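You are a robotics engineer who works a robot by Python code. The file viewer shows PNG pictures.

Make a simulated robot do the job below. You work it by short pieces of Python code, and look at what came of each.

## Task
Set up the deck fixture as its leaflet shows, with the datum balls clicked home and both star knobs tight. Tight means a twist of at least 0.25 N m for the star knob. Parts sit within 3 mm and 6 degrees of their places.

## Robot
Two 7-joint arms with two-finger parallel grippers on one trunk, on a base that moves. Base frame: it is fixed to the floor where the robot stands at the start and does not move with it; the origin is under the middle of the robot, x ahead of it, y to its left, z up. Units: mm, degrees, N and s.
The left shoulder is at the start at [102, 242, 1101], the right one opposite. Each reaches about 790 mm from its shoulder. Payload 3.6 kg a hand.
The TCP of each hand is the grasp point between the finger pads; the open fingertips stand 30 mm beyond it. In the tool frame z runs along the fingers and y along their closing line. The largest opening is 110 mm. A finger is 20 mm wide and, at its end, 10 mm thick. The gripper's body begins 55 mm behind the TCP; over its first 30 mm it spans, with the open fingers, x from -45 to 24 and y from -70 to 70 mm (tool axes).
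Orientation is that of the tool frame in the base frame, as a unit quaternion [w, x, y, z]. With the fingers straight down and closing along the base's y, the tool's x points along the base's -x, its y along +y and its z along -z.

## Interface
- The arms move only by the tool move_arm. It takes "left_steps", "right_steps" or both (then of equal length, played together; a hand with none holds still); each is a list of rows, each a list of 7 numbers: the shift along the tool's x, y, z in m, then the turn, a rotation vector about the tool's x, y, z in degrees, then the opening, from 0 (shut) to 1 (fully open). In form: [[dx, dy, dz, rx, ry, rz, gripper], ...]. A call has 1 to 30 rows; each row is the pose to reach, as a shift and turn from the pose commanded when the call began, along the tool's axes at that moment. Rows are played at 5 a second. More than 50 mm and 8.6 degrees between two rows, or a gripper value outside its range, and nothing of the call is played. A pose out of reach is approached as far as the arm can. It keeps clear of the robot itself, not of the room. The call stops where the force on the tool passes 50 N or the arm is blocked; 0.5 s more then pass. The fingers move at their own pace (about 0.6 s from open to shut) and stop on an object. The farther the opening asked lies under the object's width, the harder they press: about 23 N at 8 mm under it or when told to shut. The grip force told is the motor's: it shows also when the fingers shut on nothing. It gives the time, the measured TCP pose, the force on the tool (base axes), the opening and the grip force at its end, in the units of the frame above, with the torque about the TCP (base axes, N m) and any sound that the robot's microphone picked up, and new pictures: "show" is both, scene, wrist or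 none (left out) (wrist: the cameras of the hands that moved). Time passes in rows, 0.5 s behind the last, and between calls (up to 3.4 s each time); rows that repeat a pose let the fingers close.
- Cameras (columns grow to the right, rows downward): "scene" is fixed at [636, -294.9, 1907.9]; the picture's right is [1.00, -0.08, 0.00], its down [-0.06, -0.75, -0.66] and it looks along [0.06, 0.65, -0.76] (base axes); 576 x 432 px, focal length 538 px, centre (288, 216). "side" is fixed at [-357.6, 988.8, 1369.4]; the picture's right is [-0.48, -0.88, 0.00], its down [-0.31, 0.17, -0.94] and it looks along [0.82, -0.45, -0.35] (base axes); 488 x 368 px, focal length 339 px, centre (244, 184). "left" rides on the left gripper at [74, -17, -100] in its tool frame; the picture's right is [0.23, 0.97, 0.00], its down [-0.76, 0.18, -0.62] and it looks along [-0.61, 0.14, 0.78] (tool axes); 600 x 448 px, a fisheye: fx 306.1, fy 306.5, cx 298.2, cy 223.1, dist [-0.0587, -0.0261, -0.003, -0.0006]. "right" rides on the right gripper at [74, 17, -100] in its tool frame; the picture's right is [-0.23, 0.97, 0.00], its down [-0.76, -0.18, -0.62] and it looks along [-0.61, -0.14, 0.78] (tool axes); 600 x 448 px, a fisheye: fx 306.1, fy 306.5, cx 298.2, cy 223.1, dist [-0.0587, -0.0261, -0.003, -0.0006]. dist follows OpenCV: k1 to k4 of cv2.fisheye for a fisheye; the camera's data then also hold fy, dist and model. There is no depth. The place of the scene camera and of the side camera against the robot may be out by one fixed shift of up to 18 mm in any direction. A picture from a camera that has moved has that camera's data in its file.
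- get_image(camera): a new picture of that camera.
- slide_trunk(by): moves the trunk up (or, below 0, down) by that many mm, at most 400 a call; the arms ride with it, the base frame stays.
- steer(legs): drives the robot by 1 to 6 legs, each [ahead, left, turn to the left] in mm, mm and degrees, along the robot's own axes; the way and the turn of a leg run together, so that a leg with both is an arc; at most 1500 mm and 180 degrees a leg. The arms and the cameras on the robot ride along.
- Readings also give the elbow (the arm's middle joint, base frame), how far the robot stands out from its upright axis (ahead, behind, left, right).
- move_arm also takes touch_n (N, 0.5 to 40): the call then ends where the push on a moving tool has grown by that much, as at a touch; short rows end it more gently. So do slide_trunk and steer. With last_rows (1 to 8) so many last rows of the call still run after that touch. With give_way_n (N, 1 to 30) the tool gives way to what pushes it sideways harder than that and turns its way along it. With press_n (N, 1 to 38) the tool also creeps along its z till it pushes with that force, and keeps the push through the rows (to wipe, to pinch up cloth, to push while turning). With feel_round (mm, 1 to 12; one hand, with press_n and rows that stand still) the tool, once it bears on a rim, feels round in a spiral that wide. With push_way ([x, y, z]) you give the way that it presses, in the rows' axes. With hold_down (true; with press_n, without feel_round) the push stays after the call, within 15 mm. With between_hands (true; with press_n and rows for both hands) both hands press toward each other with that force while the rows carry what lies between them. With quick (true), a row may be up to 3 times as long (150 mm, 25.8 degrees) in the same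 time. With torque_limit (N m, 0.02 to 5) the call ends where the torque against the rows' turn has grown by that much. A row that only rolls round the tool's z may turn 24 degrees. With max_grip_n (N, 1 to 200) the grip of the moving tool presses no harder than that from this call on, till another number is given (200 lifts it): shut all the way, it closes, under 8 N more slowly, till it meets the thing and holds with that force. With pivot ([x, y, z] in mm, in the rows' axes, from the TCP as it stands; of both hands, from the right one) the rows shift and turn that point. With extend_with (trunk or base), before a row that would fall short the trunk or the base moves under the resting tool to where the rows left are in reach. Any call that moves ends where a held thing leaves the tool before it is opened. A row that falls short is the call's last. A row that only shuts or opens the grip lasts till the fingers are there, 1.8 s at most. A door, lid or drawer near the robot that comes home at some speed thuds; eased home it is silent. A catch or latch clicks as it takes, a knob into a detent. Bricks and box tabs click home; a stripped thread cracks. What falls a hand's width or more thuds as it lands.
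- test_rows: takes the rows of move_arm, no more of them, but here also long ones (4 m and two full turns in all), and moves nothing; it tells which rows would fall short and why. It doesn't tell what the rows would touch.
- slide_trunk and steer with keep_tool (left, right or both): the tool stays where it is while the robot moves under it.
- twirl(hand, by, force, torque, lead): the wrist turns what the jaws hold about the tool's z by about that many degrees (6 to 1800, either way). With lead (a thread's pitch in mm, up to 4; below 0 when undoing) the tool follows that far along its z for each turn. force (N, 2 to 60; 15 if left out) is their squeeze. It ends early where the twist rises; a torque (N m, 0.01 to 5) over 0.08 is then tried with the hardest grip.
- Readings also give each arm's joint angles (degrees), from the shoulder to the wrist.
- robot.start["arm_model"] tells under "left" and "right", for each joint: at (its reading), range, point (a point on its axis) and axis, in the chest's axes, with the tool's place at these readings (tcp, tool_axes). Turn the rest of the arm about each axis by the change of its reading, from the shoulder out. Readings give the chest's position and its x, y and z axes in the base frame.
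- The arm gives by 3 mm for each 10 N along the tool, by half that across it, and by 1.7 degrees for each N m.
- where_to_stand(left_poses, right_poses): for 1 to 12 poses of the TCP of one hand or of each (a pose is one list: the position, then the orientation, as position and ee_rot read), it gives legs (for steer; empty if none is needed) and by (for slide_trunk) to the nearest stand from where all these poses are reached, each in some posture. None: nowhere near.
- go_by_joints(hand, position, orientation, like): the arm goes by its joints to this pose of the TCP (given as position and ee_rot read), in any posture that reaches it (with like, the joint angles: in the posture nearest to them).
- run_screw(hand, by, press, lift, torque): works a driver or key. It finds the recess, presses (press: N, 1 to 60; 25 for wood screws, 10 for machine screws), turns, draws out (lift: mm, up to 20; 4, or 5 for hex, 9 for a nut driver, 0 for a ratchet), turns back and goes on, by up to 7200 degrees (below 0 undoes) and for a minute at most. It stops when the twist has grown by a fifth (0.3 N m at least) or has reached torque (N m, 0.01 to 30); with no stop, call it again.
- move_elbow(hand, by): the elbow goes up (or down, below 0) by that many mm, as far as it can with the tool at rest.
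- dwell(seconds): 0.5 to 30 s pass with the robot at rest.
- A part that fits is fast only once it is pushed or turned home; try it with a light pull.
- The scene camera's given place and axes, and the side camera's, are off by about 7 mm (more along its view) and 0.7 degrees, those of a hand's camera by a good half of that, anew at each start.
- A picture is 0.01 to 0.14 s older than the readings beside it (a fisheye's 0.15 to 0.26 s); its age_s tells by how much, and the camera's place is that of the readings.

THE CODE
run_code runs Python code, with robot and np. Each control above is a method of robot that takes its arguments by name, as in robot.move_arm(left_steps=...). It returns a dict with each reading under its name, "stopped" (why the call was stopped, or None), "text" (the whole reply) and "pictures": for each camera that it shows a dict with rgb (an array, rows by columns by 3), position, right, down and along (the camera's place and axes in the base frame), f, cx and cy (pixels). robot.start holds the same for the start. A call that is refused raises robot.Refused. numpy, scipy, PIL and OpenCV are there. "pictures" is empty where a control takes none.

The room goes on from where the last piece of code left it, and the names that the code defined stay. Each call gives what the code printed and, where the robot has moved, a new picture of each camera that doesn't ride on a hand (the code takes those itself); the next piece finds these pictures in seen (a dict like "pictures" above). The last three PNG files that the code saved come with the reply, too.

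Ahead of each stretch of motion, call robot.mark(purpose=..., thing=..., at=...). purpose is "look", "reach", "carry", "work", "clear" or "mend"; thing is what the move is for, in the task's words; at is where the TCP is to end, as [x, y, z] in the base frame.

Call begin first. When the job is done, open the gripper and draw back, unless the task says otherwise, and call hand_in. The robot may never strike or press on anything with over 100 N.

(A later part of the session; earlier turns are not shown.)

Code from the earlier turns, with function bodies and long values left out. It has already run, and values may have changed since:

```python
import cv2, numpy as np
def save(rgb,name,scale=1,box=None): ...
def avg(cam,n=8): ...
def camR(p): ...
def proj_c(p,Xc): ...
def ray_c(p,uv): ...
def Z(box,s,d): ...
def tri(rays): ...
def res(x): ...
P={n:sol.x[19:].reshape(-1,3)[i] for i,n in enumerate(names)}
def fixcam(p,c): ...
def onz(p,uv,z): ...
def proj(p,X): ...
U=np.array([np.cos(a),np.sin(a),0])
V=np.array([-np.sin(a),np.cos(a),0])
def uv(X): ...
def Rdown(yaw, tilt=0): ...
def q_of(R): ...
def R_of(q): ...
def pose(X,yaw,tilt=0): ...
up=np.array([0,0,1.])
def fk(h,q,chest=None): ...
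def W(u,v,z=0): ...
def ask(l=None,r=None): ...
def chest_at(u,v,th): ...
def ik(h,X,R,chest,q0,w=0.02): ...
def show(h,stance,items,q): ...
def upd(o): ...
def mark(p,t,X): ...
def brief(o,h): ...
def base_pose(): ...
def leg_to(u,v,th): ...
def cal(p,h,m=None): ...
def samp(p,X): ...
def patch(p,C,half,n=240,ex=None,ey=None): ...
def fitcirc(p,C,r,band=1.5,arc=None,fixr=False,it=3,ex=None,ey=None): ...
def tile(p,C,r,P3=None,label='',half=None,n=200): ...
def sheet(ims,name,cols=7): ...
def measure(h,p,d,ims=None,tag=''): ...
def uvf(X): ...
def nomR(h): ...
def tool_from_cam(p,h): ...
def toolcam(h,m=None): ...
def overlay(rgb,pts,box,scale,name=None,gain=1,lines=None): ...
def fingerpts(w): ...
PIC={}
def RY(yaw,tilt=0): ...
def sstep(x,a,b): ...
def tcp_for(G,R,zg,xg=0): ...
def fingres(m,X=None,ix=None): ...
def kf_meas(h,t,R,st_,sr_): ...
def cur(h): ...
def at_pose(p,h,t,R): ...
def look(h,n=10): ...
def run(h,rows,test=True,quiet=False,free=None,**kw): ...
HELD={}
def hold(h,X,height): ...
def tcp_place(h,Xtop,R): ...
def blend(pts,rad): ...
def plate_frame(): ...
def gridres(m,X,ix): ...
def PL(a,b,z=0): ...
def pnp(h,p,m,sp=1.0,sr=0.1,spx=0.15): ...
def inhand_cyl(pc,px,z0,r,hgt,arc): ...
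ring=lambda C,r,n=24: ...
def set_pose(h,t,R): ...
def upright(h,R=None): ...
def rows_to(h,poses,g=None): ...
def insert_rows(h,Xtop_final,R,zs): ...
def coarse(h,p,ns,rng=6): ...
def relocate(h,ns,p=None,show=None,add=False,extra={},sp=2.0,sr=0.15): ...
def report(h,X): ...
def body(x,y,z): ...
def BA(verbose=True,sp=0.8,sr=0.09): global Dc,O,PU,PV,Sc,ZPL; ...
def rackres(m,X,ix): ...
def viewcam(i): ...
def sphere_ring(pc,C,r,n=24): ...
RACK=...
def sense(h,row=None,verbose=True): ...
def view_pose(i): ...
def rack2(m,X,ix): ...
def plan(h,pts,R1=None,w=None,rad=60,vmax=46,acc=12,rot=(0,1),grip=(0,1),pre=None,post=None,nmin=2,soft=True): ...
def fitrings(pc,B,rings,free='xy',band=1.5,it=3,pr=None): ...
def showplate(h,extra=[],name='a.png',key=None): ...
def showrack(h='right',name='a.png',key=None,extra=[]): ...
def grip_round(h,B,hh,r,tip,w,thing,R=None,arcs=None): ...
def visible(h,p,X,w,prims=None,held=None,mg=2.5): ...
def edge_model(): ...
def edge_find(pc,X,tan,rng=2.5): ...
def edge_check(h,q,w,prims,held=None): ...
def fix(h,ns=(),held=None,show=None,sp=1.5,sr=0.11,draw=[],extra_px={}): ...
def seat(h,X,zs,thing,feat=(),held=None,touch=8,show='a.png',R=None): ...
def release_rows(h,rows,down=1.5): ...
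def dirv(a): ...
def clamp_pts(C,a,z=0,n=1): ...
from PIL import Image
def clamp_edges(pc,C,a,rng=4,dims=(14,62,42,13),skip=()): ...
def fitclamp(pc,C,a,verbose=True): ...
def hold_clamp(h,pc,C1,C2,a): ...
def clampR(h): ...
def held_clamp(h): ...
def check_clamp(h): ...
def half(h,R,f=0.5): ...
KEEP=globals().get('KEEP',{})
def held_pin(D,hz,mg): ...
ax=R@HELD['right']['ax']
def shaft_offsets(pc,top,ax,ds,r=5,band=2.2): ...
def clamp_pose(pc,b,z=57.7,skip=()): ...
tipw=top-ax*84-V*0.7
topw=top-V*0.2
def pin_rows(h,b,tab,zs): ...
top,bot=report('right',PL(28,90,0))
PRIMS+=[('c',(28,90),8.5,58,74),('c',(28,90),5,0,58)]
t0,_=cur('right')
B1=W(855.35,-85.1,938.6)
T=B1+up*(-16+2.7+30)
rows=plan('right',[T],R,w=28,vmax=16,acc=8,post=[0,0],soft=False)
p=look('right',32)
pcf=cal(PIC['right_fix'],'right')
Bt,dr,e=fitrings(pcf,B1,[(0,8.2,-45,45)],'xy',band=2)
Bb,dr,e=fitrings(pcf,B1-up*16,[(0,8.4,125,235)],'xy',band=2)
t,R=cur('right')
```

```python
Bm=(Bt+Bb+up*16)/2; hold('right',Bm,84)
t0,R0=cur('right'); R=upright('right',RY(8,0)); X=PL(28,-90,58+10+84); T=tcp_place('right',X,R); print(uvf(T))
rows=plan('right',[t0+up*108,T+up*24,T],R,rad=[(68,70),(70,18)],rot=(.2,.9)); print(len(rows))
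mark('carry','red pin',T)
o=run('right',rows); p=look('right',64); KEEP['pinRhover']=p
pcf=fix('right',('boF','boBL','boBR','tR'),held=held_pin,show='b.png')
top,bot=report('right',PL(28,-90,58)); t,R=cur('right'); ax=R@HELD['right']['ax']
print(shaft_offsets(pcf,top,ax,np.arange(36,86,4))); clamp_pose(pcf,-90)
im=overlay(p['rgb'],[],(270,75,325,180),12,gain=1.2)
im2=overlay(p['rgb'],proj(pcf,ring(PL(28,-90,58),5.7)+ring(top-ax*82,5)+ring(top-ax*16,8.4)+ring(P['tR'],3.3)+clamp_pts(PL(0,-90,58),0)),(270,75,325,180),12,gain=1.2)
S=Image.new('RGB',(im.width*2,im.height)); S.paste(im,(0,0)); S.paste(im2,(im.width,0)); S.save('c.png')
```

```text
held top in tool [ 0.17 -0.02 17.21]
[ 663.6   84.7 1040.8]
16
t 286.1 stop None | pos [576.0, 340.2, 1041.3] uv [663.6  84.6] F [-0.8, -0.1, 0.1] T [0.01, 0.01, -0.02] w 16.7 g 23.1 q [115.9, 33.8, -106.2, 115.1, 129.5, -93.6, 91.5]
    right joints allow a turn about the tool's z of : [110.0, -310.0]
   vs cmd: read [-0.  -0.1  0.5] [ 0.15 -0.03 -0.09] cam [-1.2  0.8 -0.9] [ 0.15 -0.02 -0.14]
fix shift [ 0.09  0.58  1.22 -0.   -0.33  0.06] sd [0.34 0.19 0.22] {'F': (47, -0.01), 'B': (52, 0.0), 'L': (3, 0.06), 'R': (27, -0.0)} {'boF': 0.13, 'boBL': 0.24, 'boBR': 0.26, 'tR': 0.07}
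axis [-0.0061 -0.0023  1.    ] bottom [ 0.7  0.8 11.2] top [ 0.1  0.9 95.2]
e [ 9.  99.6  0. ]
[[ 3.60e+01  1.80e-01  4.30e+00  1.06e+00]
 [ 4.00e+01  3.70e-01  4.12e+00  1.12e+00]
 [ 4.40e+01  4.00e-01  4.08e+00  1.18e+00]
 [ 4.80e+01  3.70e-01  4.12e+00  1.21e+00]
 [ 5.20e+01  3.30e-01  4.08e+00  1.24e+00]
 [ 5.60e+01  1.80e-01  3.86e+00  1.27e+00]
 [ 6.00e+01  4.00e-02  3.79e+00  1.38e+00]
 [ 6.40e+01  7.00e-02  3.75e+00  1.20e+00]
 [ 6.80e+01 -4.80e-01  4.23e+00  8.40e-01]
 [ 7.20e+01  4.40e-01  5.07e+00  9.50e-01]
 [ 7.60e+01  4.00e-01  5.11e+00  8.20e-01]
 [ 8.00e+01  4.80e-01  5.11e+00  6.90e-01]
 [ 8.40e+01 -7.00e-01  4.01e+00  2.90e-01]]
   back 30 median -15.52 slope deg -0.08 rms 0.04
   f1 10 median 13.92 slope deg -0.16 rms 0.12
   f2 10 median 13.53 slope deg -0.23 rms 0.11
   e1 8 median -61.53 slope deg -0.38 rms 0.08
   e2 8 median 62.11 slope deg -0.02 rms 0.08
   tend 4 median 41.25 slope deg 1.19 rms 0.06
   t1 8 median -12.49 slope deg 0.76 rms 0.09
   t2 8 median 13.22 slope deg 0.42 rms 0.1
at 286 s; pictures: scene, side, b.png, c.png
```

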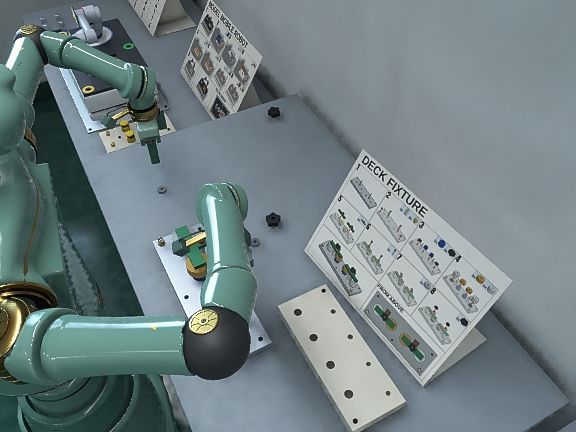

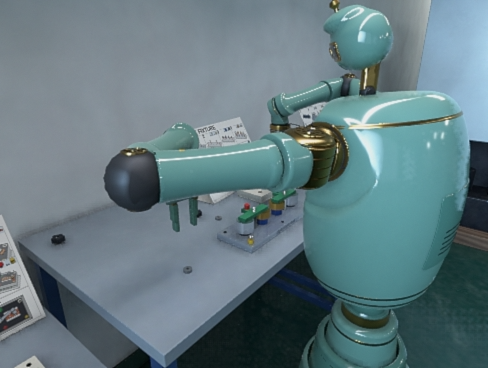

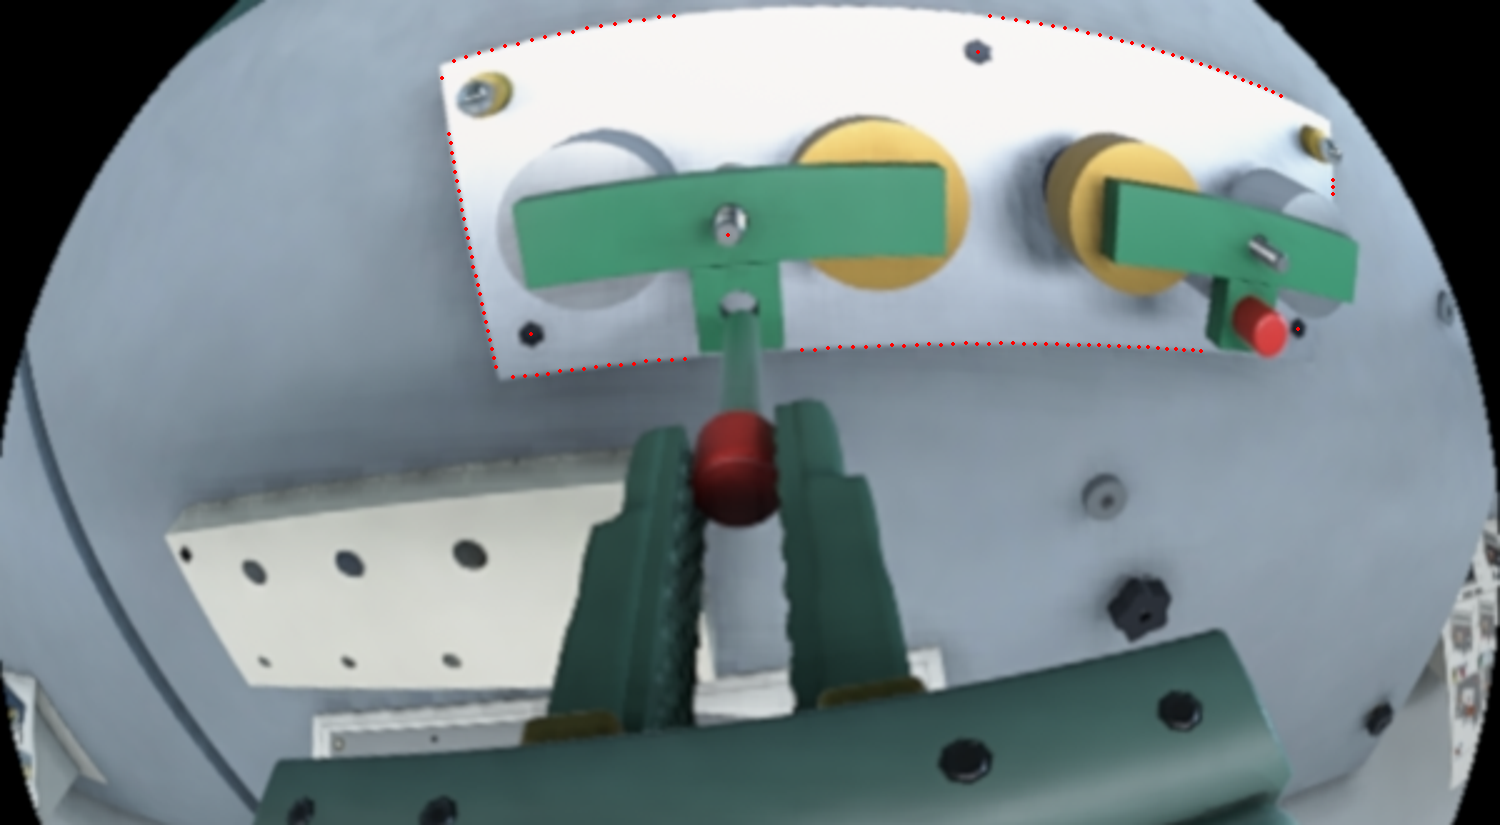

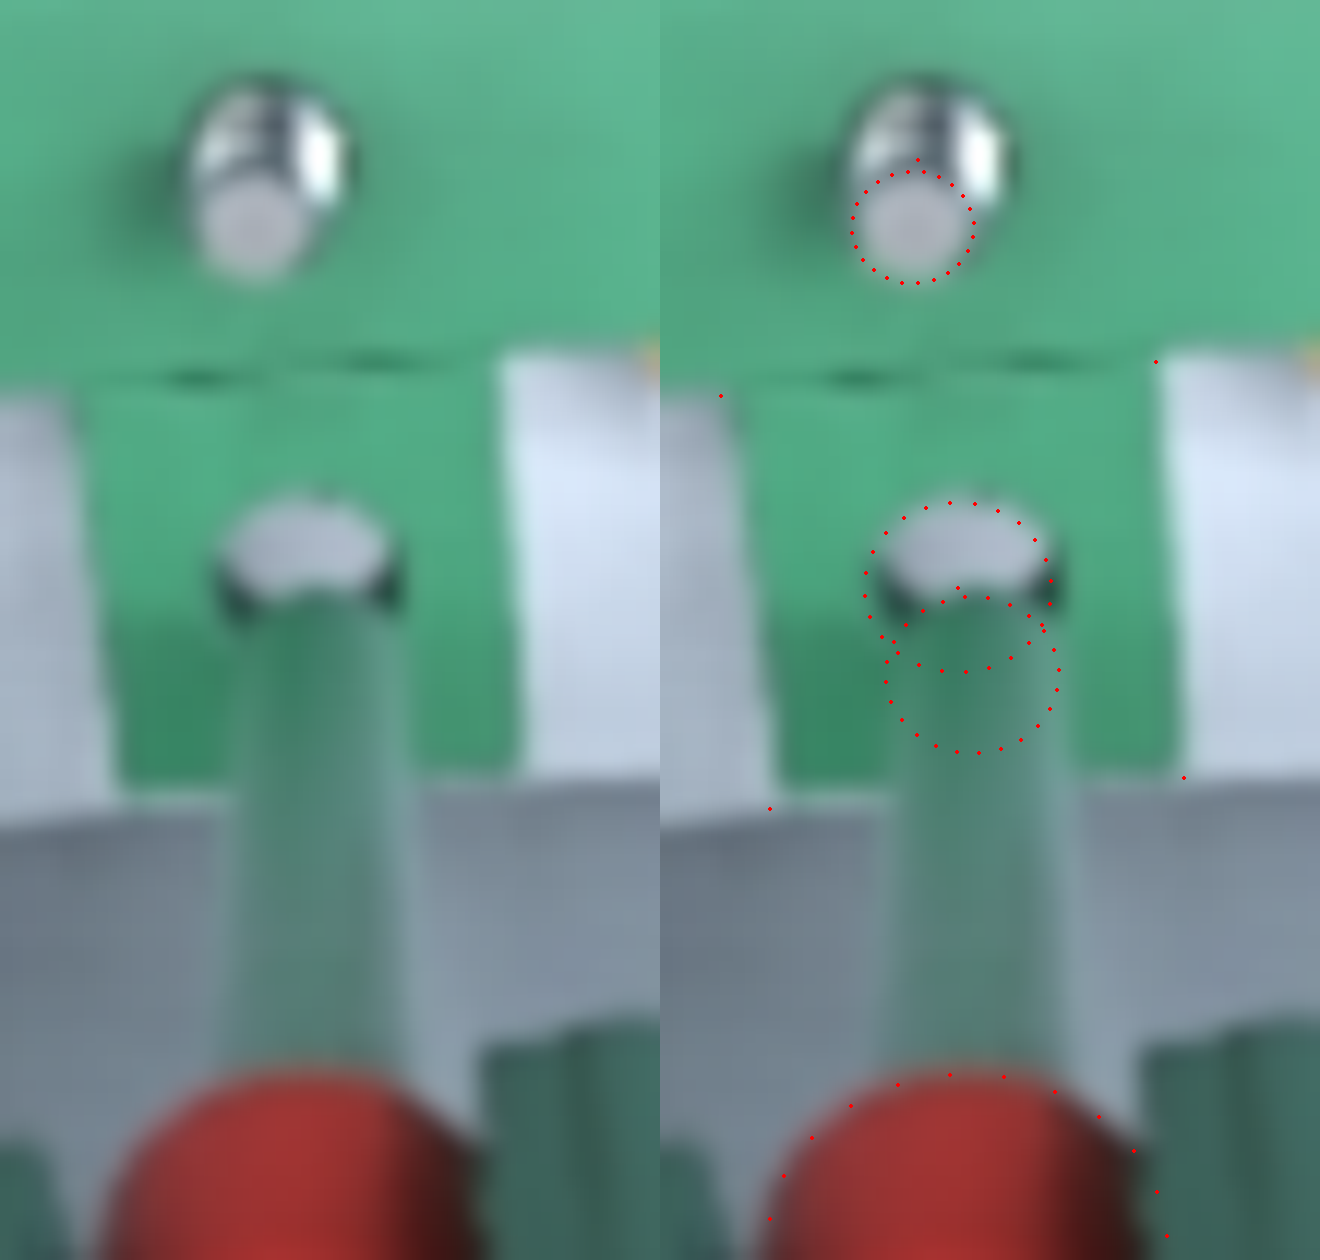

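```python
t,R=cur('right'); tipw=top-ax*84+V*0.43-U*0.35; topw=top
HELD['right']=dict(top=R.T@(topw-t),ax=R.T@((topw-tipw)/np.linalg.norm(topw-tipw)),hgt=84)
rows,T=pin_rows('right',-90,(-0.25,0.2),[65,61.5,58.5,55,50,41,31,21,12,6,2,-2,-6,-10,-13,-16])
mark('carry','red pin',T+up*6)
o=run('right',rows,touch_n=6)
p=look('right',32); pcf=fix('right',('boF','boBR','tR'),held=held_pin); top,bot=report('right',PL(28,-90,0))
overlay(p['rgb'],proj(pcf,ring(PL(28,-90,58),5.7)+clamp_pts(PL(0,-90,58),0)),(120,0,480,260),3,'a.png')
```

```text
t 290.6 stop stopped in row 16 (right hand): the force on the tool changed by as much as was asked; the commanded pose now lies on the row's line, as far along as the tool got | pos [575.5, 339.2, 960.3] uv [662.7  83.9] F [1.3, 0.8, -1.1] T [0.08, -0.09, 0.01] w 16.7 g 22.9 q [105.7, 33.2, -109.5, 115.1, 115.1, -87.0, 91.6]
    right joints allow a turn about the tool's z of : [100.0, -300.0]
    stopped in row 16 (right hand) : the force on the tool changed by as much as was asked; the commanded pose now lies on the row's line, as far along as the tool got
fix shift [ 0.42  0.19  1.85 -0.25  0.33 -0.01] sd [0.23 0.22 0.21] {'F': (30, -0.08), 'B': (41, 0.06), 'R': (17, 0.0)} {'boF': 0.74, 'boBR': 0.6, 'tR': 0.25}
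axis [ 0.0054 -0.004   1.    ] bottom [ -1.3   0.2 -10.4] top [-1.  -0.3 73.6]
at 291 s; pictures: scene, side, a.png
```

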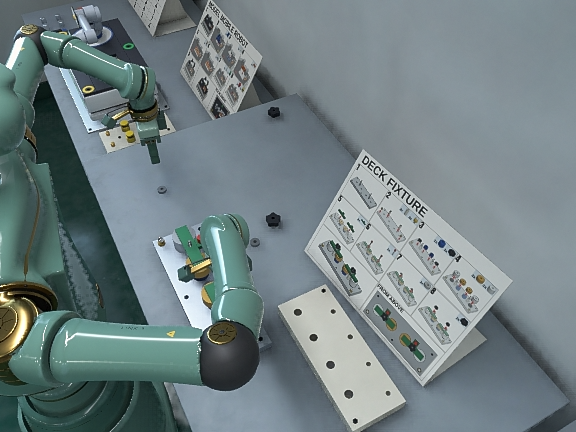

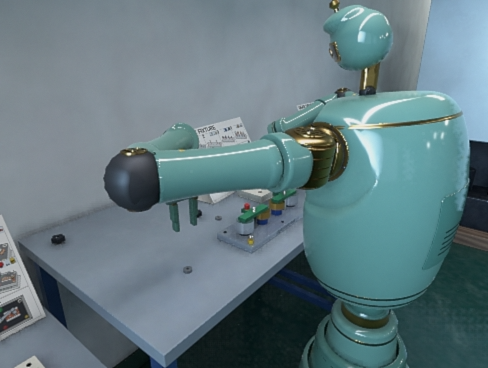

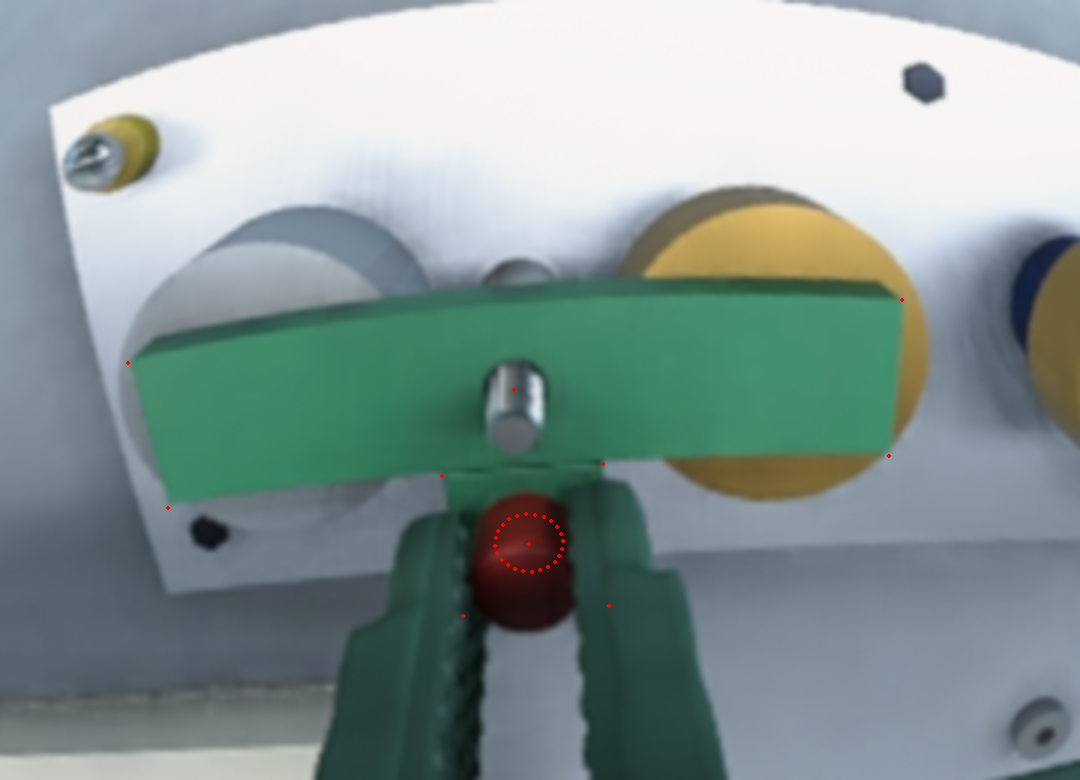

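```python
PRIMS+=[('c',(28,-90),8.5,58,74),('c',(28,-90),5,0,58)]
t0,_=cur('right'); T=W(567,-103,1060); R=RY(0,0)
rows=release_rows('right',plan('right',[t0+up*75,T],R,w=40,pre=[28],rad=[(42,90)],rot=(.3,1),grip=(.3,.9),soft=False),0.3); print(len(rows))
mark('clear','red pin',T)
o=run('right',rows,free=False)
# the washer, from the left hand's present picture
p=look('left',24); pc=cal(p,'left'); C=onz(pc,(446/1.5,151/1.5),858); C,r,e,_=fitcirc(pc,C,4.4,band=1.5); print(uvf(C),r,e,uvf(P['w1']))
R=RY(-10,0); T=np.r_[C[:2],900]
rows=plan('left',[T],R,w=38); print(len(rows))
mark('reach','washer',T)
o=run('left',rows); p=look('left',24); pc=cal(p,'left'); KEEP['w1hover']=p
overlay(p['rgb'],proj(pc,ring(C,12)+ring(C,4.4)),(0,0,600,330),2.5,'a.png')
```

```text
12
t 293.7 stop None | pos [559.2, 130.5, 1059.6] uv [ 565.2 -101.3] F [-0.1, 0.2, 0.4] T [-0.01, 0.05, 0.01] w 39.6 g 0.2 q [127.5, 77.1, -112.4, 134.0, 134.9, -110.2, 84.5]
    right joints allow a turn about the tool's z of : [90.0, -260.0]
[649.9 538.2 858. ] 4.306439653973668 0.07681653969783138 [649.9 538.4 858. ]
11
t 295.9 stop None | pos [385.1, 751.2, 898.3] uv [650.8 537.6] F [0.1, -0.1, 0.3] T [0.02, -0.01, 0.03] w 38.1 g 0.1 q [89.2, 74.8, -105.1, 127.1, 99.2, -87.2, 77.2]
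    left joints allow a turn about the tool's z of : [250.0, -90.0]
   vs cmd: read [ 1.1 -0.2 -1.7] [0.21 0.14 0.25] cam [-0.1 -0.9 -1. ] [0.18 0.21 0.07]
at 296 s; pictures: scene, side, a.png
```

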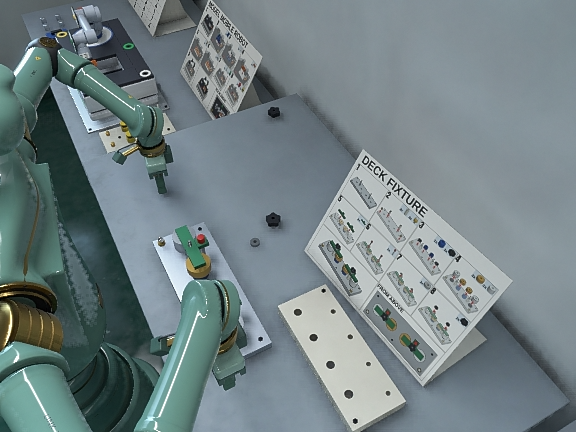

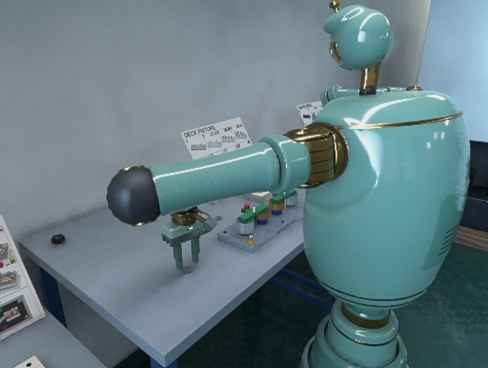

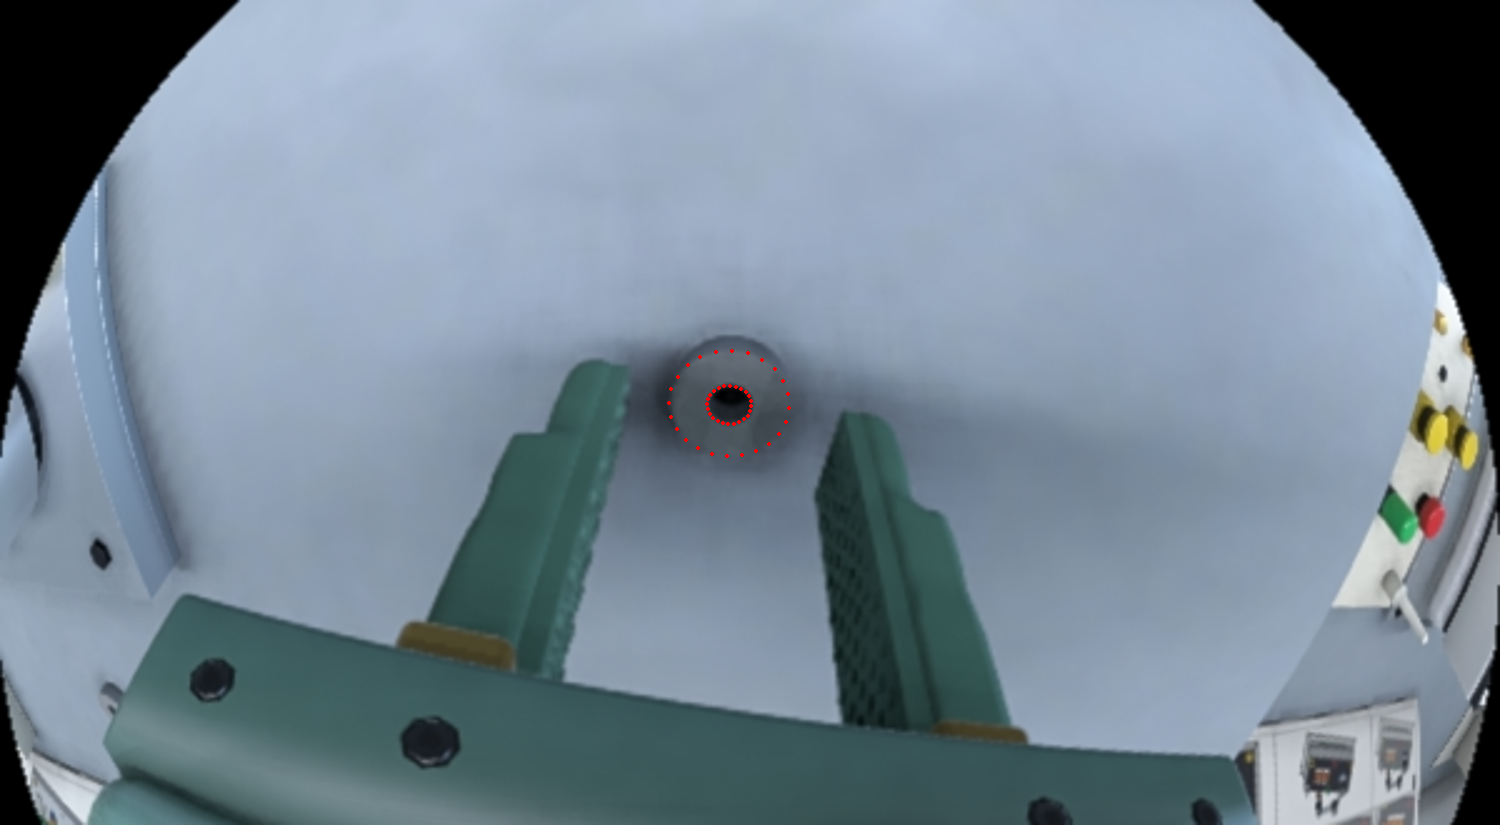

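```python
C,r,e,_=fitcirc(pc,C,4.4,band=1.5); print(uvf(C),r,e)
R=half('left',RY(-10,0),0.5); T=np.r_[C[:2],881.7]
rows=plan('left',[T],R,w=33,vmax=14,acc=7,post=[0,0],soft=False); print(len(rows))
mark('reach','washer',T)
o=run('left',rows); p=look('left',32); pc=cal(p,'left'); KEEP['w1grip']=p
C1,r,e,_=fitcirc(pc,C,4.4,band=2); print(uvf(C1),r,e)
for fr in('xy','xyz'):
    B,dr,e=fitrings(pc,C1,[(0,12,-50,50),(-8,12,130,230)],fr,band=1.5); print(fr,uvf(B),dr,e)
overlay(p['rgb'],proj(pc,ring(C1,12)+ring(C1,4.4)+ring(C1-up*8,12)),(230,120,370,230),8,'a.png',gain=1.6)
t,R=cur('left'); print(uvf(t),R[:,2].round(4),(R.T@(C1-t)).round(2))
```

```text
[649.9 538.5 858. ] 4.299094932129554 0.09203948925067143
5
t 297.6 stop None | pos [383.5, 753.3, 881.7] uv [650.2 540.2] F [0.0, 0.3, -0.3] T [-0.03, -0.01, 0.01] w 23.0 g 22.7 q [86.6, 74.3, -105.6, 125.8, 95.5, -84.0, 76.0]
    left_mean force : [0.16, 0.13, -0.09]
    right_mean force : [0.12, 0.19, -0.15]
    left joints allow a turn about the tool's z of : [240.0, -90.0]
   vs cmd: read [-0.4  1.7  0. ] [ 0.06 -0.41  0.07] cam [1.  0.4 1.7] [-0.04 -0.43  0.09]
[649.7 539.2 858. ] 4.346441023499741 0.07186066762716582
xy [649.7 539.1 858. ] -0.0 0.131
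xyz [650.1 539.1 857.1] -0.0 0.096
[650.3 539.1 882.2] [ 0.0053  0.0016 -1.    ] [ 0.7   0.03 24.17]
at 298 s; pictures: scene, side, a.png
```

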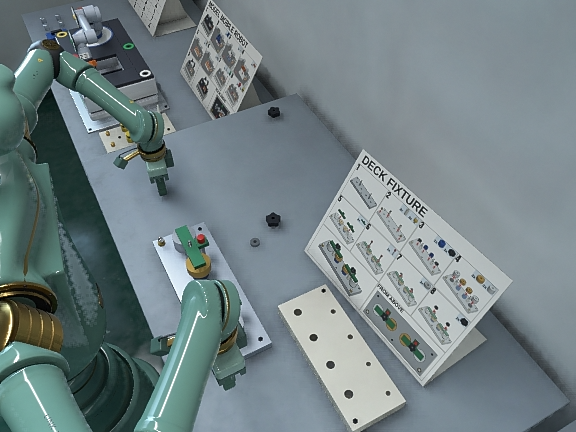

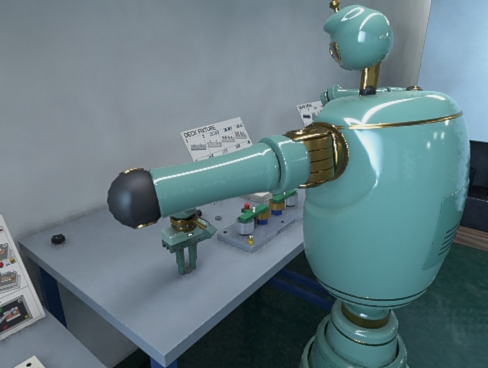

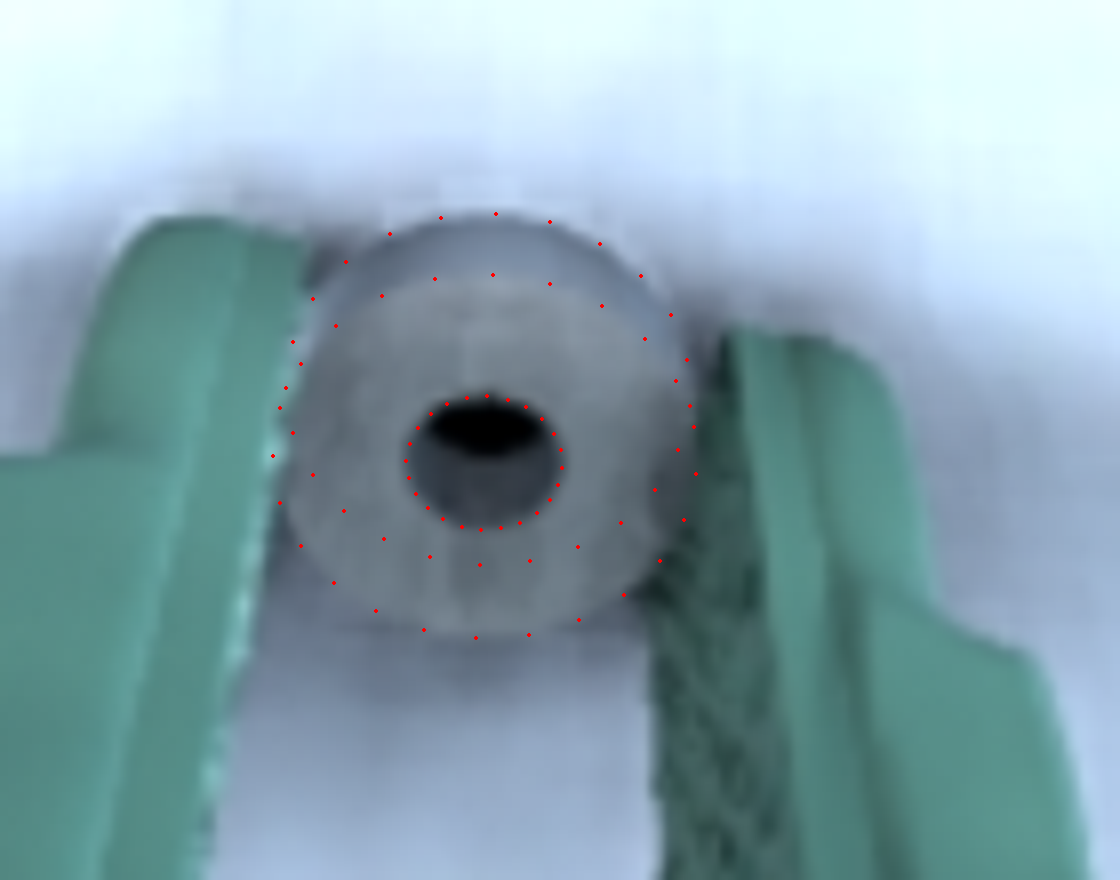

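```python
Cw=pc['position']+(C1-pc['position'])*(1+0.25/118); hold('left',Cw,8)
t0,R0=cur('left'); R=upright('left',RY(-12,0)); X=PL(0,90,74.5+5+8); T=tcp_place('left',X,R); print(uvf(T))
rows=plan('left',[t0+up*125,T+up*30,T],R,rad=[(100,110),(70,24)],rot=(.2,.9)); print(len(rows))
mark('carry','washer',T)
o=run('left',rows); p=look('left',32); KEEP['wLhover']=p
showplate('left',ring(P['tL'],3.3))
```

```text
held top in tool [ 0.56  0.05 24.43]
[635.8 264.5 983.5]
17
t 301.3 stop None | pos [478.0, 495.9, 982.7] uv [635.2 266.4] F [-0.4, -0.1, 0.3] T [0.01, -0.01, 0.0] w 23.0 g 22.7 q [102.4, 23.9, -101.5, 119.0, 117.7, -94.9, 117.9]
    left joints allow a turn about the tool's z of : [320.0, -100.0]
   vs cmd: read [-1.3  1.5 -0.8] [-0.27 -0.06 -0.05] cam [-0.4  0.9 -0.4] [-0.33 -0.06 -0.01]
at 301 s; pictures: scene, side, a.png
```

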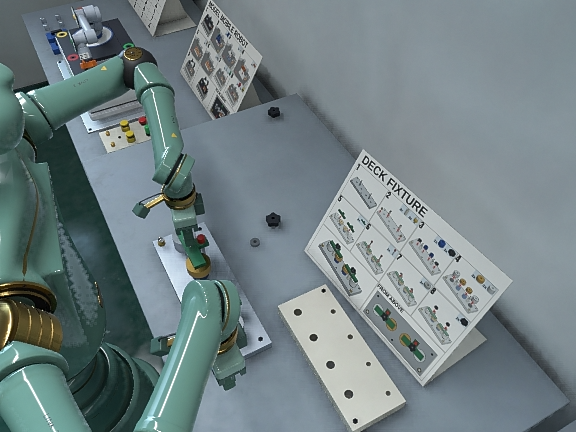

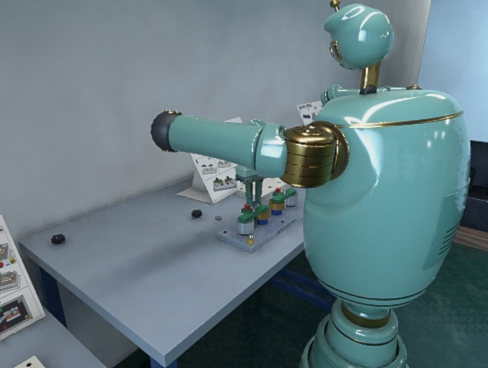

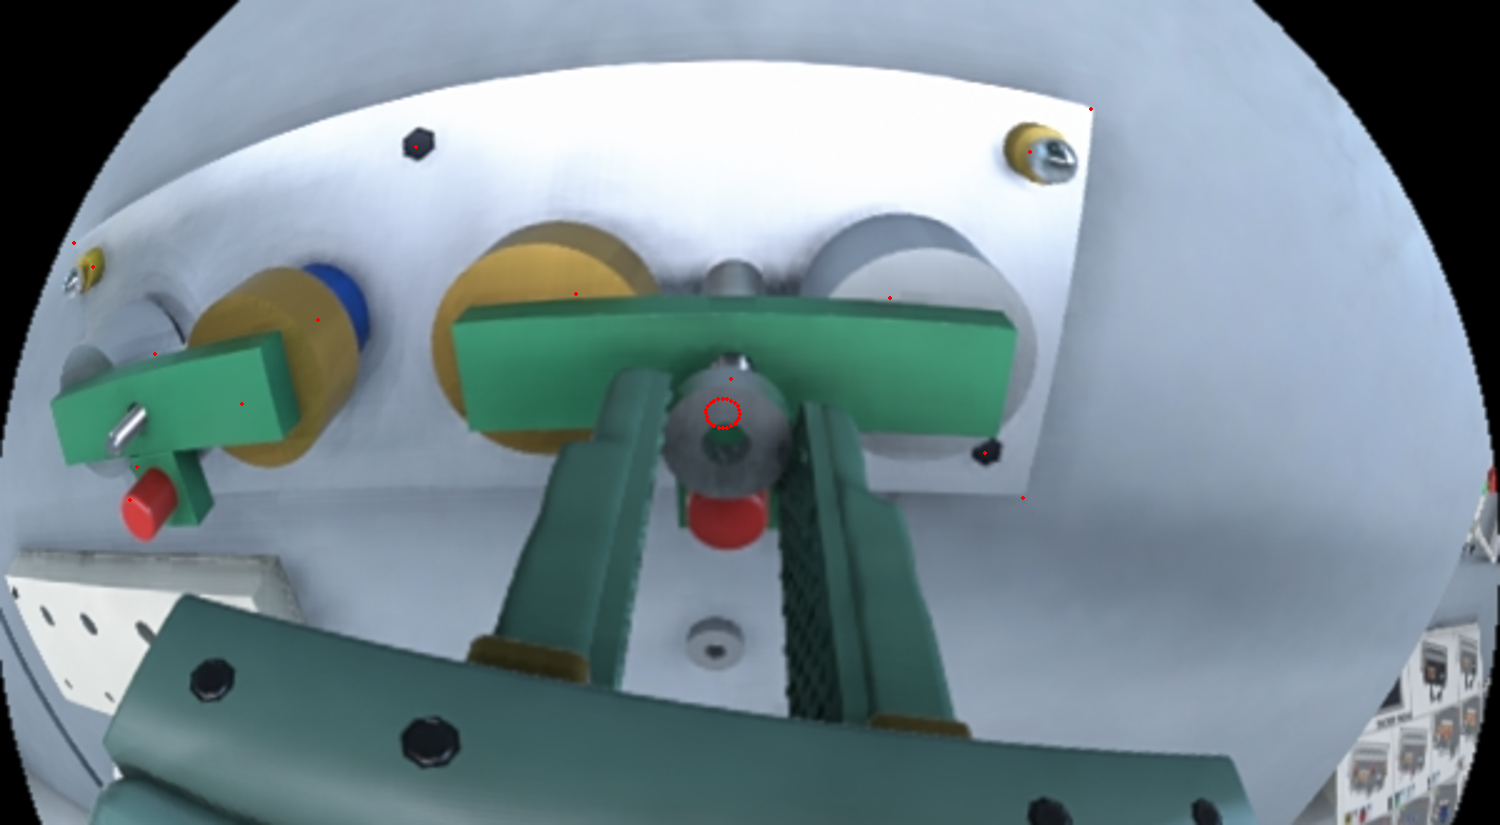

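```python
def check_round(h,r=4.3):
    pc=cal(PIC[h],h); t,R=tool_from_cam(PIC[h],h); C=t+R@HELD[h]['top']
    C1,r1,e1,_=fitcirc(pc,C,r,band=1.2); print('hole shift',uvf((C1-C)*10)/10,round(r1,2),round(e1,2))
check_round('left')
pcf=fix('left',('boF','boBL'),held=(12,-8,0),show='a.png')
X=PL(0,90,66); report('left',X)
```

```text
hole shift [-0.03 -0.07  0.  ] 4.37 0.07
fix shift [ 0.75 -0.33  0.65 -0.03 -0.04 -0.01] sd [0.25 0.29 0.18] {'F': (64, -0.1), 'B': (24, 0.08), 'L': (26, 0.0)} {'boF': 0.11, 'boBL': 0.36}
axis [-0.0016  0.0054  1.    ] bottom [ 0.3  0.4 13.7] top [ 0.3  0.4 21.7]
at 301 s; pictures: a.png
```

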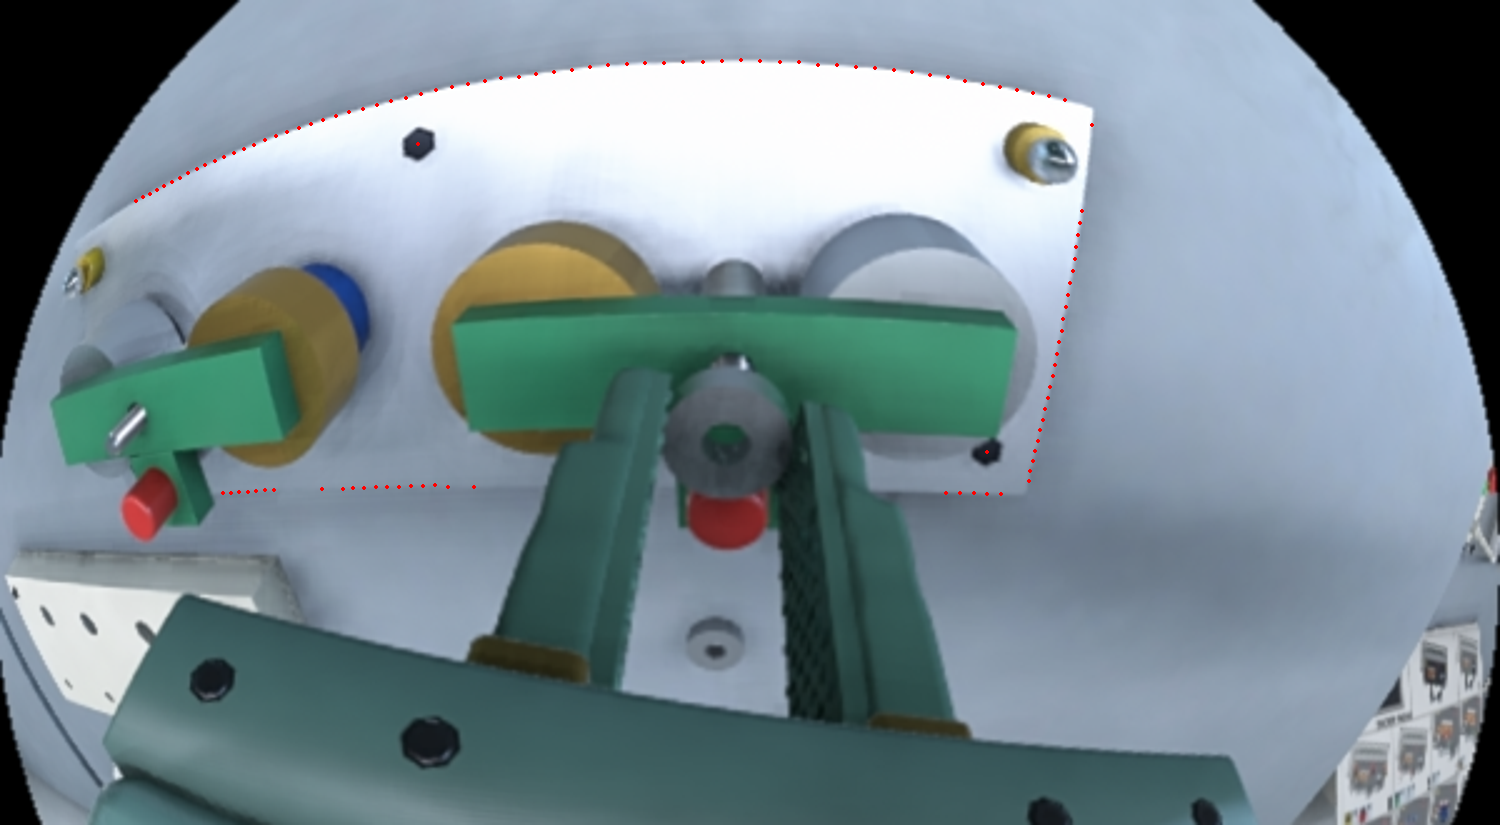

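```python
R=cur('left')[1]
rows,T=insert_rows('left',X,R,[19.5,17.5,15,11,7,3,0,-2.5,-4.5,-6])
mark('carry','washer',T)
o=run('left',rows,touch_n=6)
p=look('left',32); check_round('left'); pcf=fix('left',('boF','boBL','tL'),held=(12,-8,0)); top,bot=report('left',X); KEEP['wLseat']=PIC['left_fix']
overlay(p['rgb'],proj(pcf,ring(top,12)+ring(P['tL'],3.3)),(170,60,430,260),5,'a.png',gain=1.2)
```

```text
t 303.7 stop stopped in row 9 (left hand): the force on the tool changed by as much as was asked; the commanded pose now lies on the row's line, as far along as the tool got | pos [478.0, 495.3, 961.4] uv [634.9 265.8] F [1.8, 1.5, 1.5] T [0.03, -0.02, 0.04] w 22.9 g 23.2 q [99.8, 23.3, -102.9, 118.5, 113.7, -93.6, 118.0]
    left joints allow a turn about the tool's z of : [320.0, -60.0]
    stopped in row 9 (left hand) : the force on the tool changed by as much as was asked; the commanded pose now lies on the row's line, as far along as the tool got
hole shift [-0.84  0.76  0.  ] 3.49 0.19
fix shift [ 0.33 -1.08  0.04 -0.02  0.09 -0.01] sd [0.18 0.12 0.18] {'F': (59, -0.07), 'B': (25, -0.01), 'L': (21, -0.0)} {'boF': 0.15, 'boBL': 0.6, 'tL': 0.18}
axis [-0.0029  0.0018  1.    ] bottom [-0.2 -0.6 -8. ] top [-0.2 -0.6 -0. ]
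at 304 s; pictures: scene, side, a.png
```

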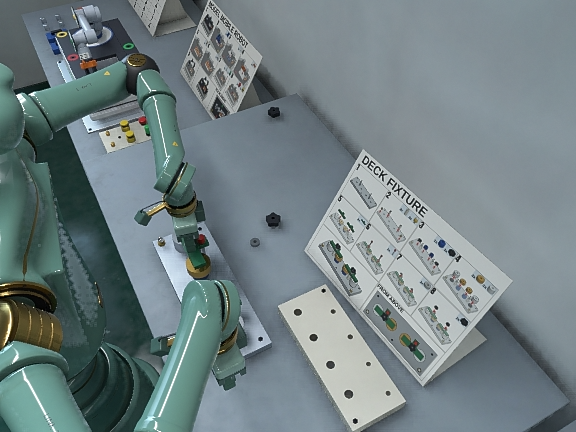

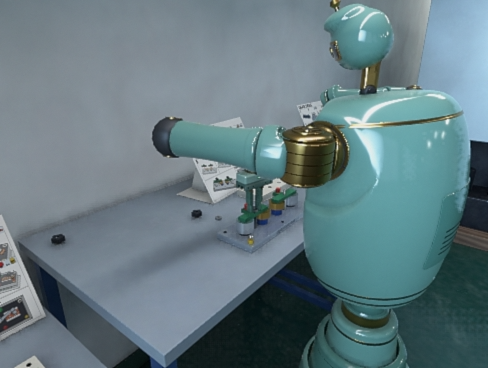

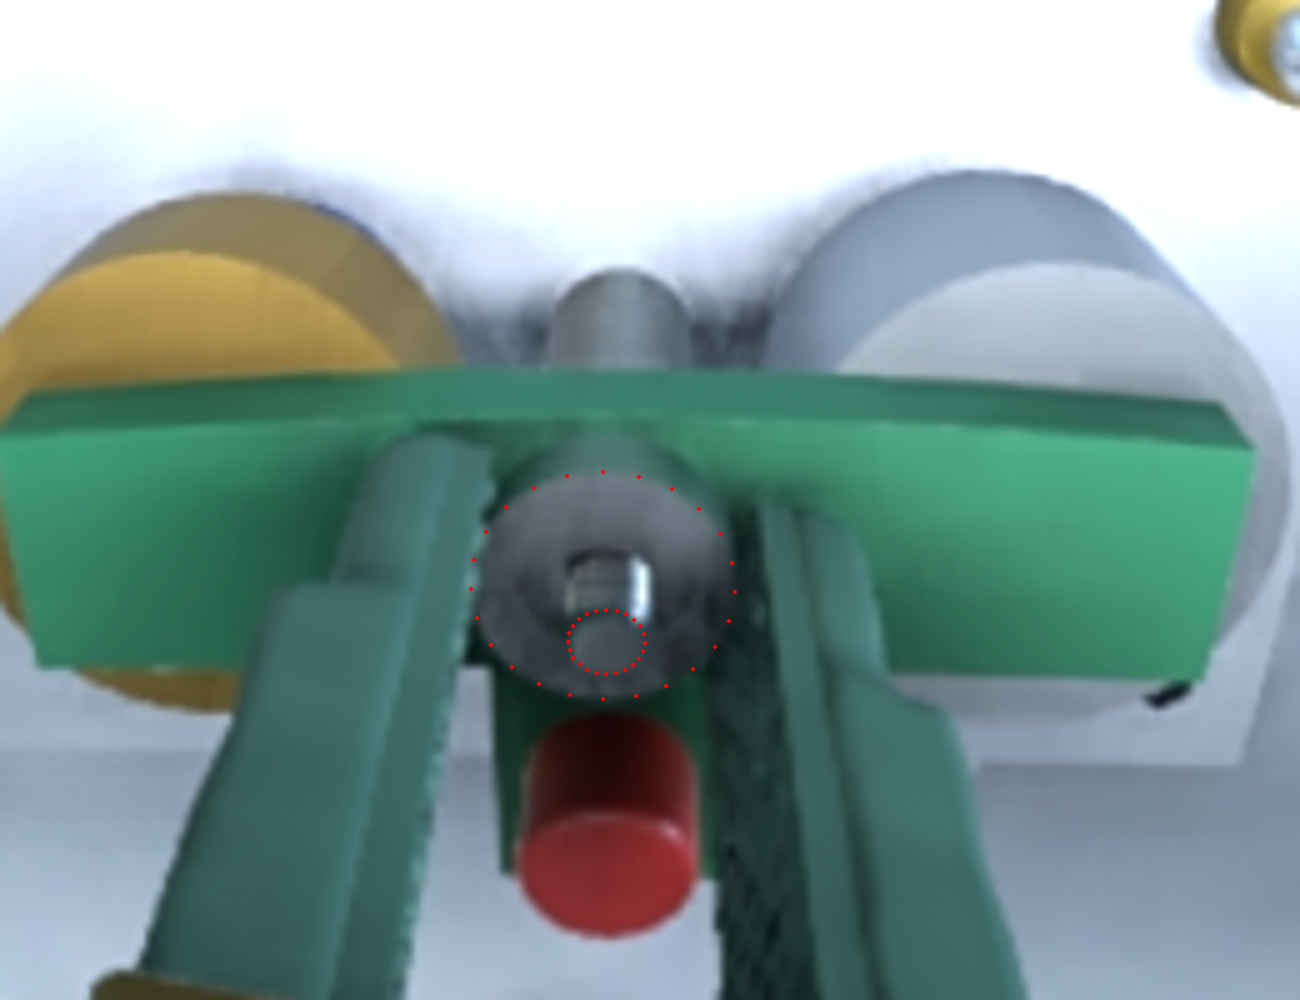

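```python
PRIMS+=[('c',(0,90),12,58,66)]
C=onz(pcf,(0,0),858) if False else P['w2']
t0,_=cur('left'); R=RY(-15,0); T=np.r_[C[:2],899]
rows=release_rows('left',plan('left',[t0+up*55,np.r_[T[:2],1000],T],R,w=38,pre=[35],rad=[(28,60),(80,70)],rot=(.2,.9),grip=(.2,.7)),0.2); print(len(rows))
mark('reach','washer',T)
o=run('left',rows,free=False); p=look('left',24); pc=cal(p,'left'); KEEP['w2hover']=p
C,r,e,_=fitcirc(pc,C,4.4,band=2.5); print(uvf(C),r,e)
overlay(p['rgb'],proj(pc,ring(C,12)+ring(C,4.4)),(0,0,600,330),2.5,'a.png')
```

```text
17
t 307.4 stop None | pos [627.0, 548.8, 899.0] uv [792.9 256. ] F [0.2, 0.8, 0.3] T [0.02, -0.05, 0.03] w 37.8 g 0.1 q [88.7, 15.6, -98.9, 76.2, 112.3, -92.7, 81.1]
    left joints allow a turn about the tool's z of : [260.0, -110.0]
[794.8 257.5 858. ] 4.324630197410518 0.07730891825257263
at 307 s; pictures: scene, side, a.png
```

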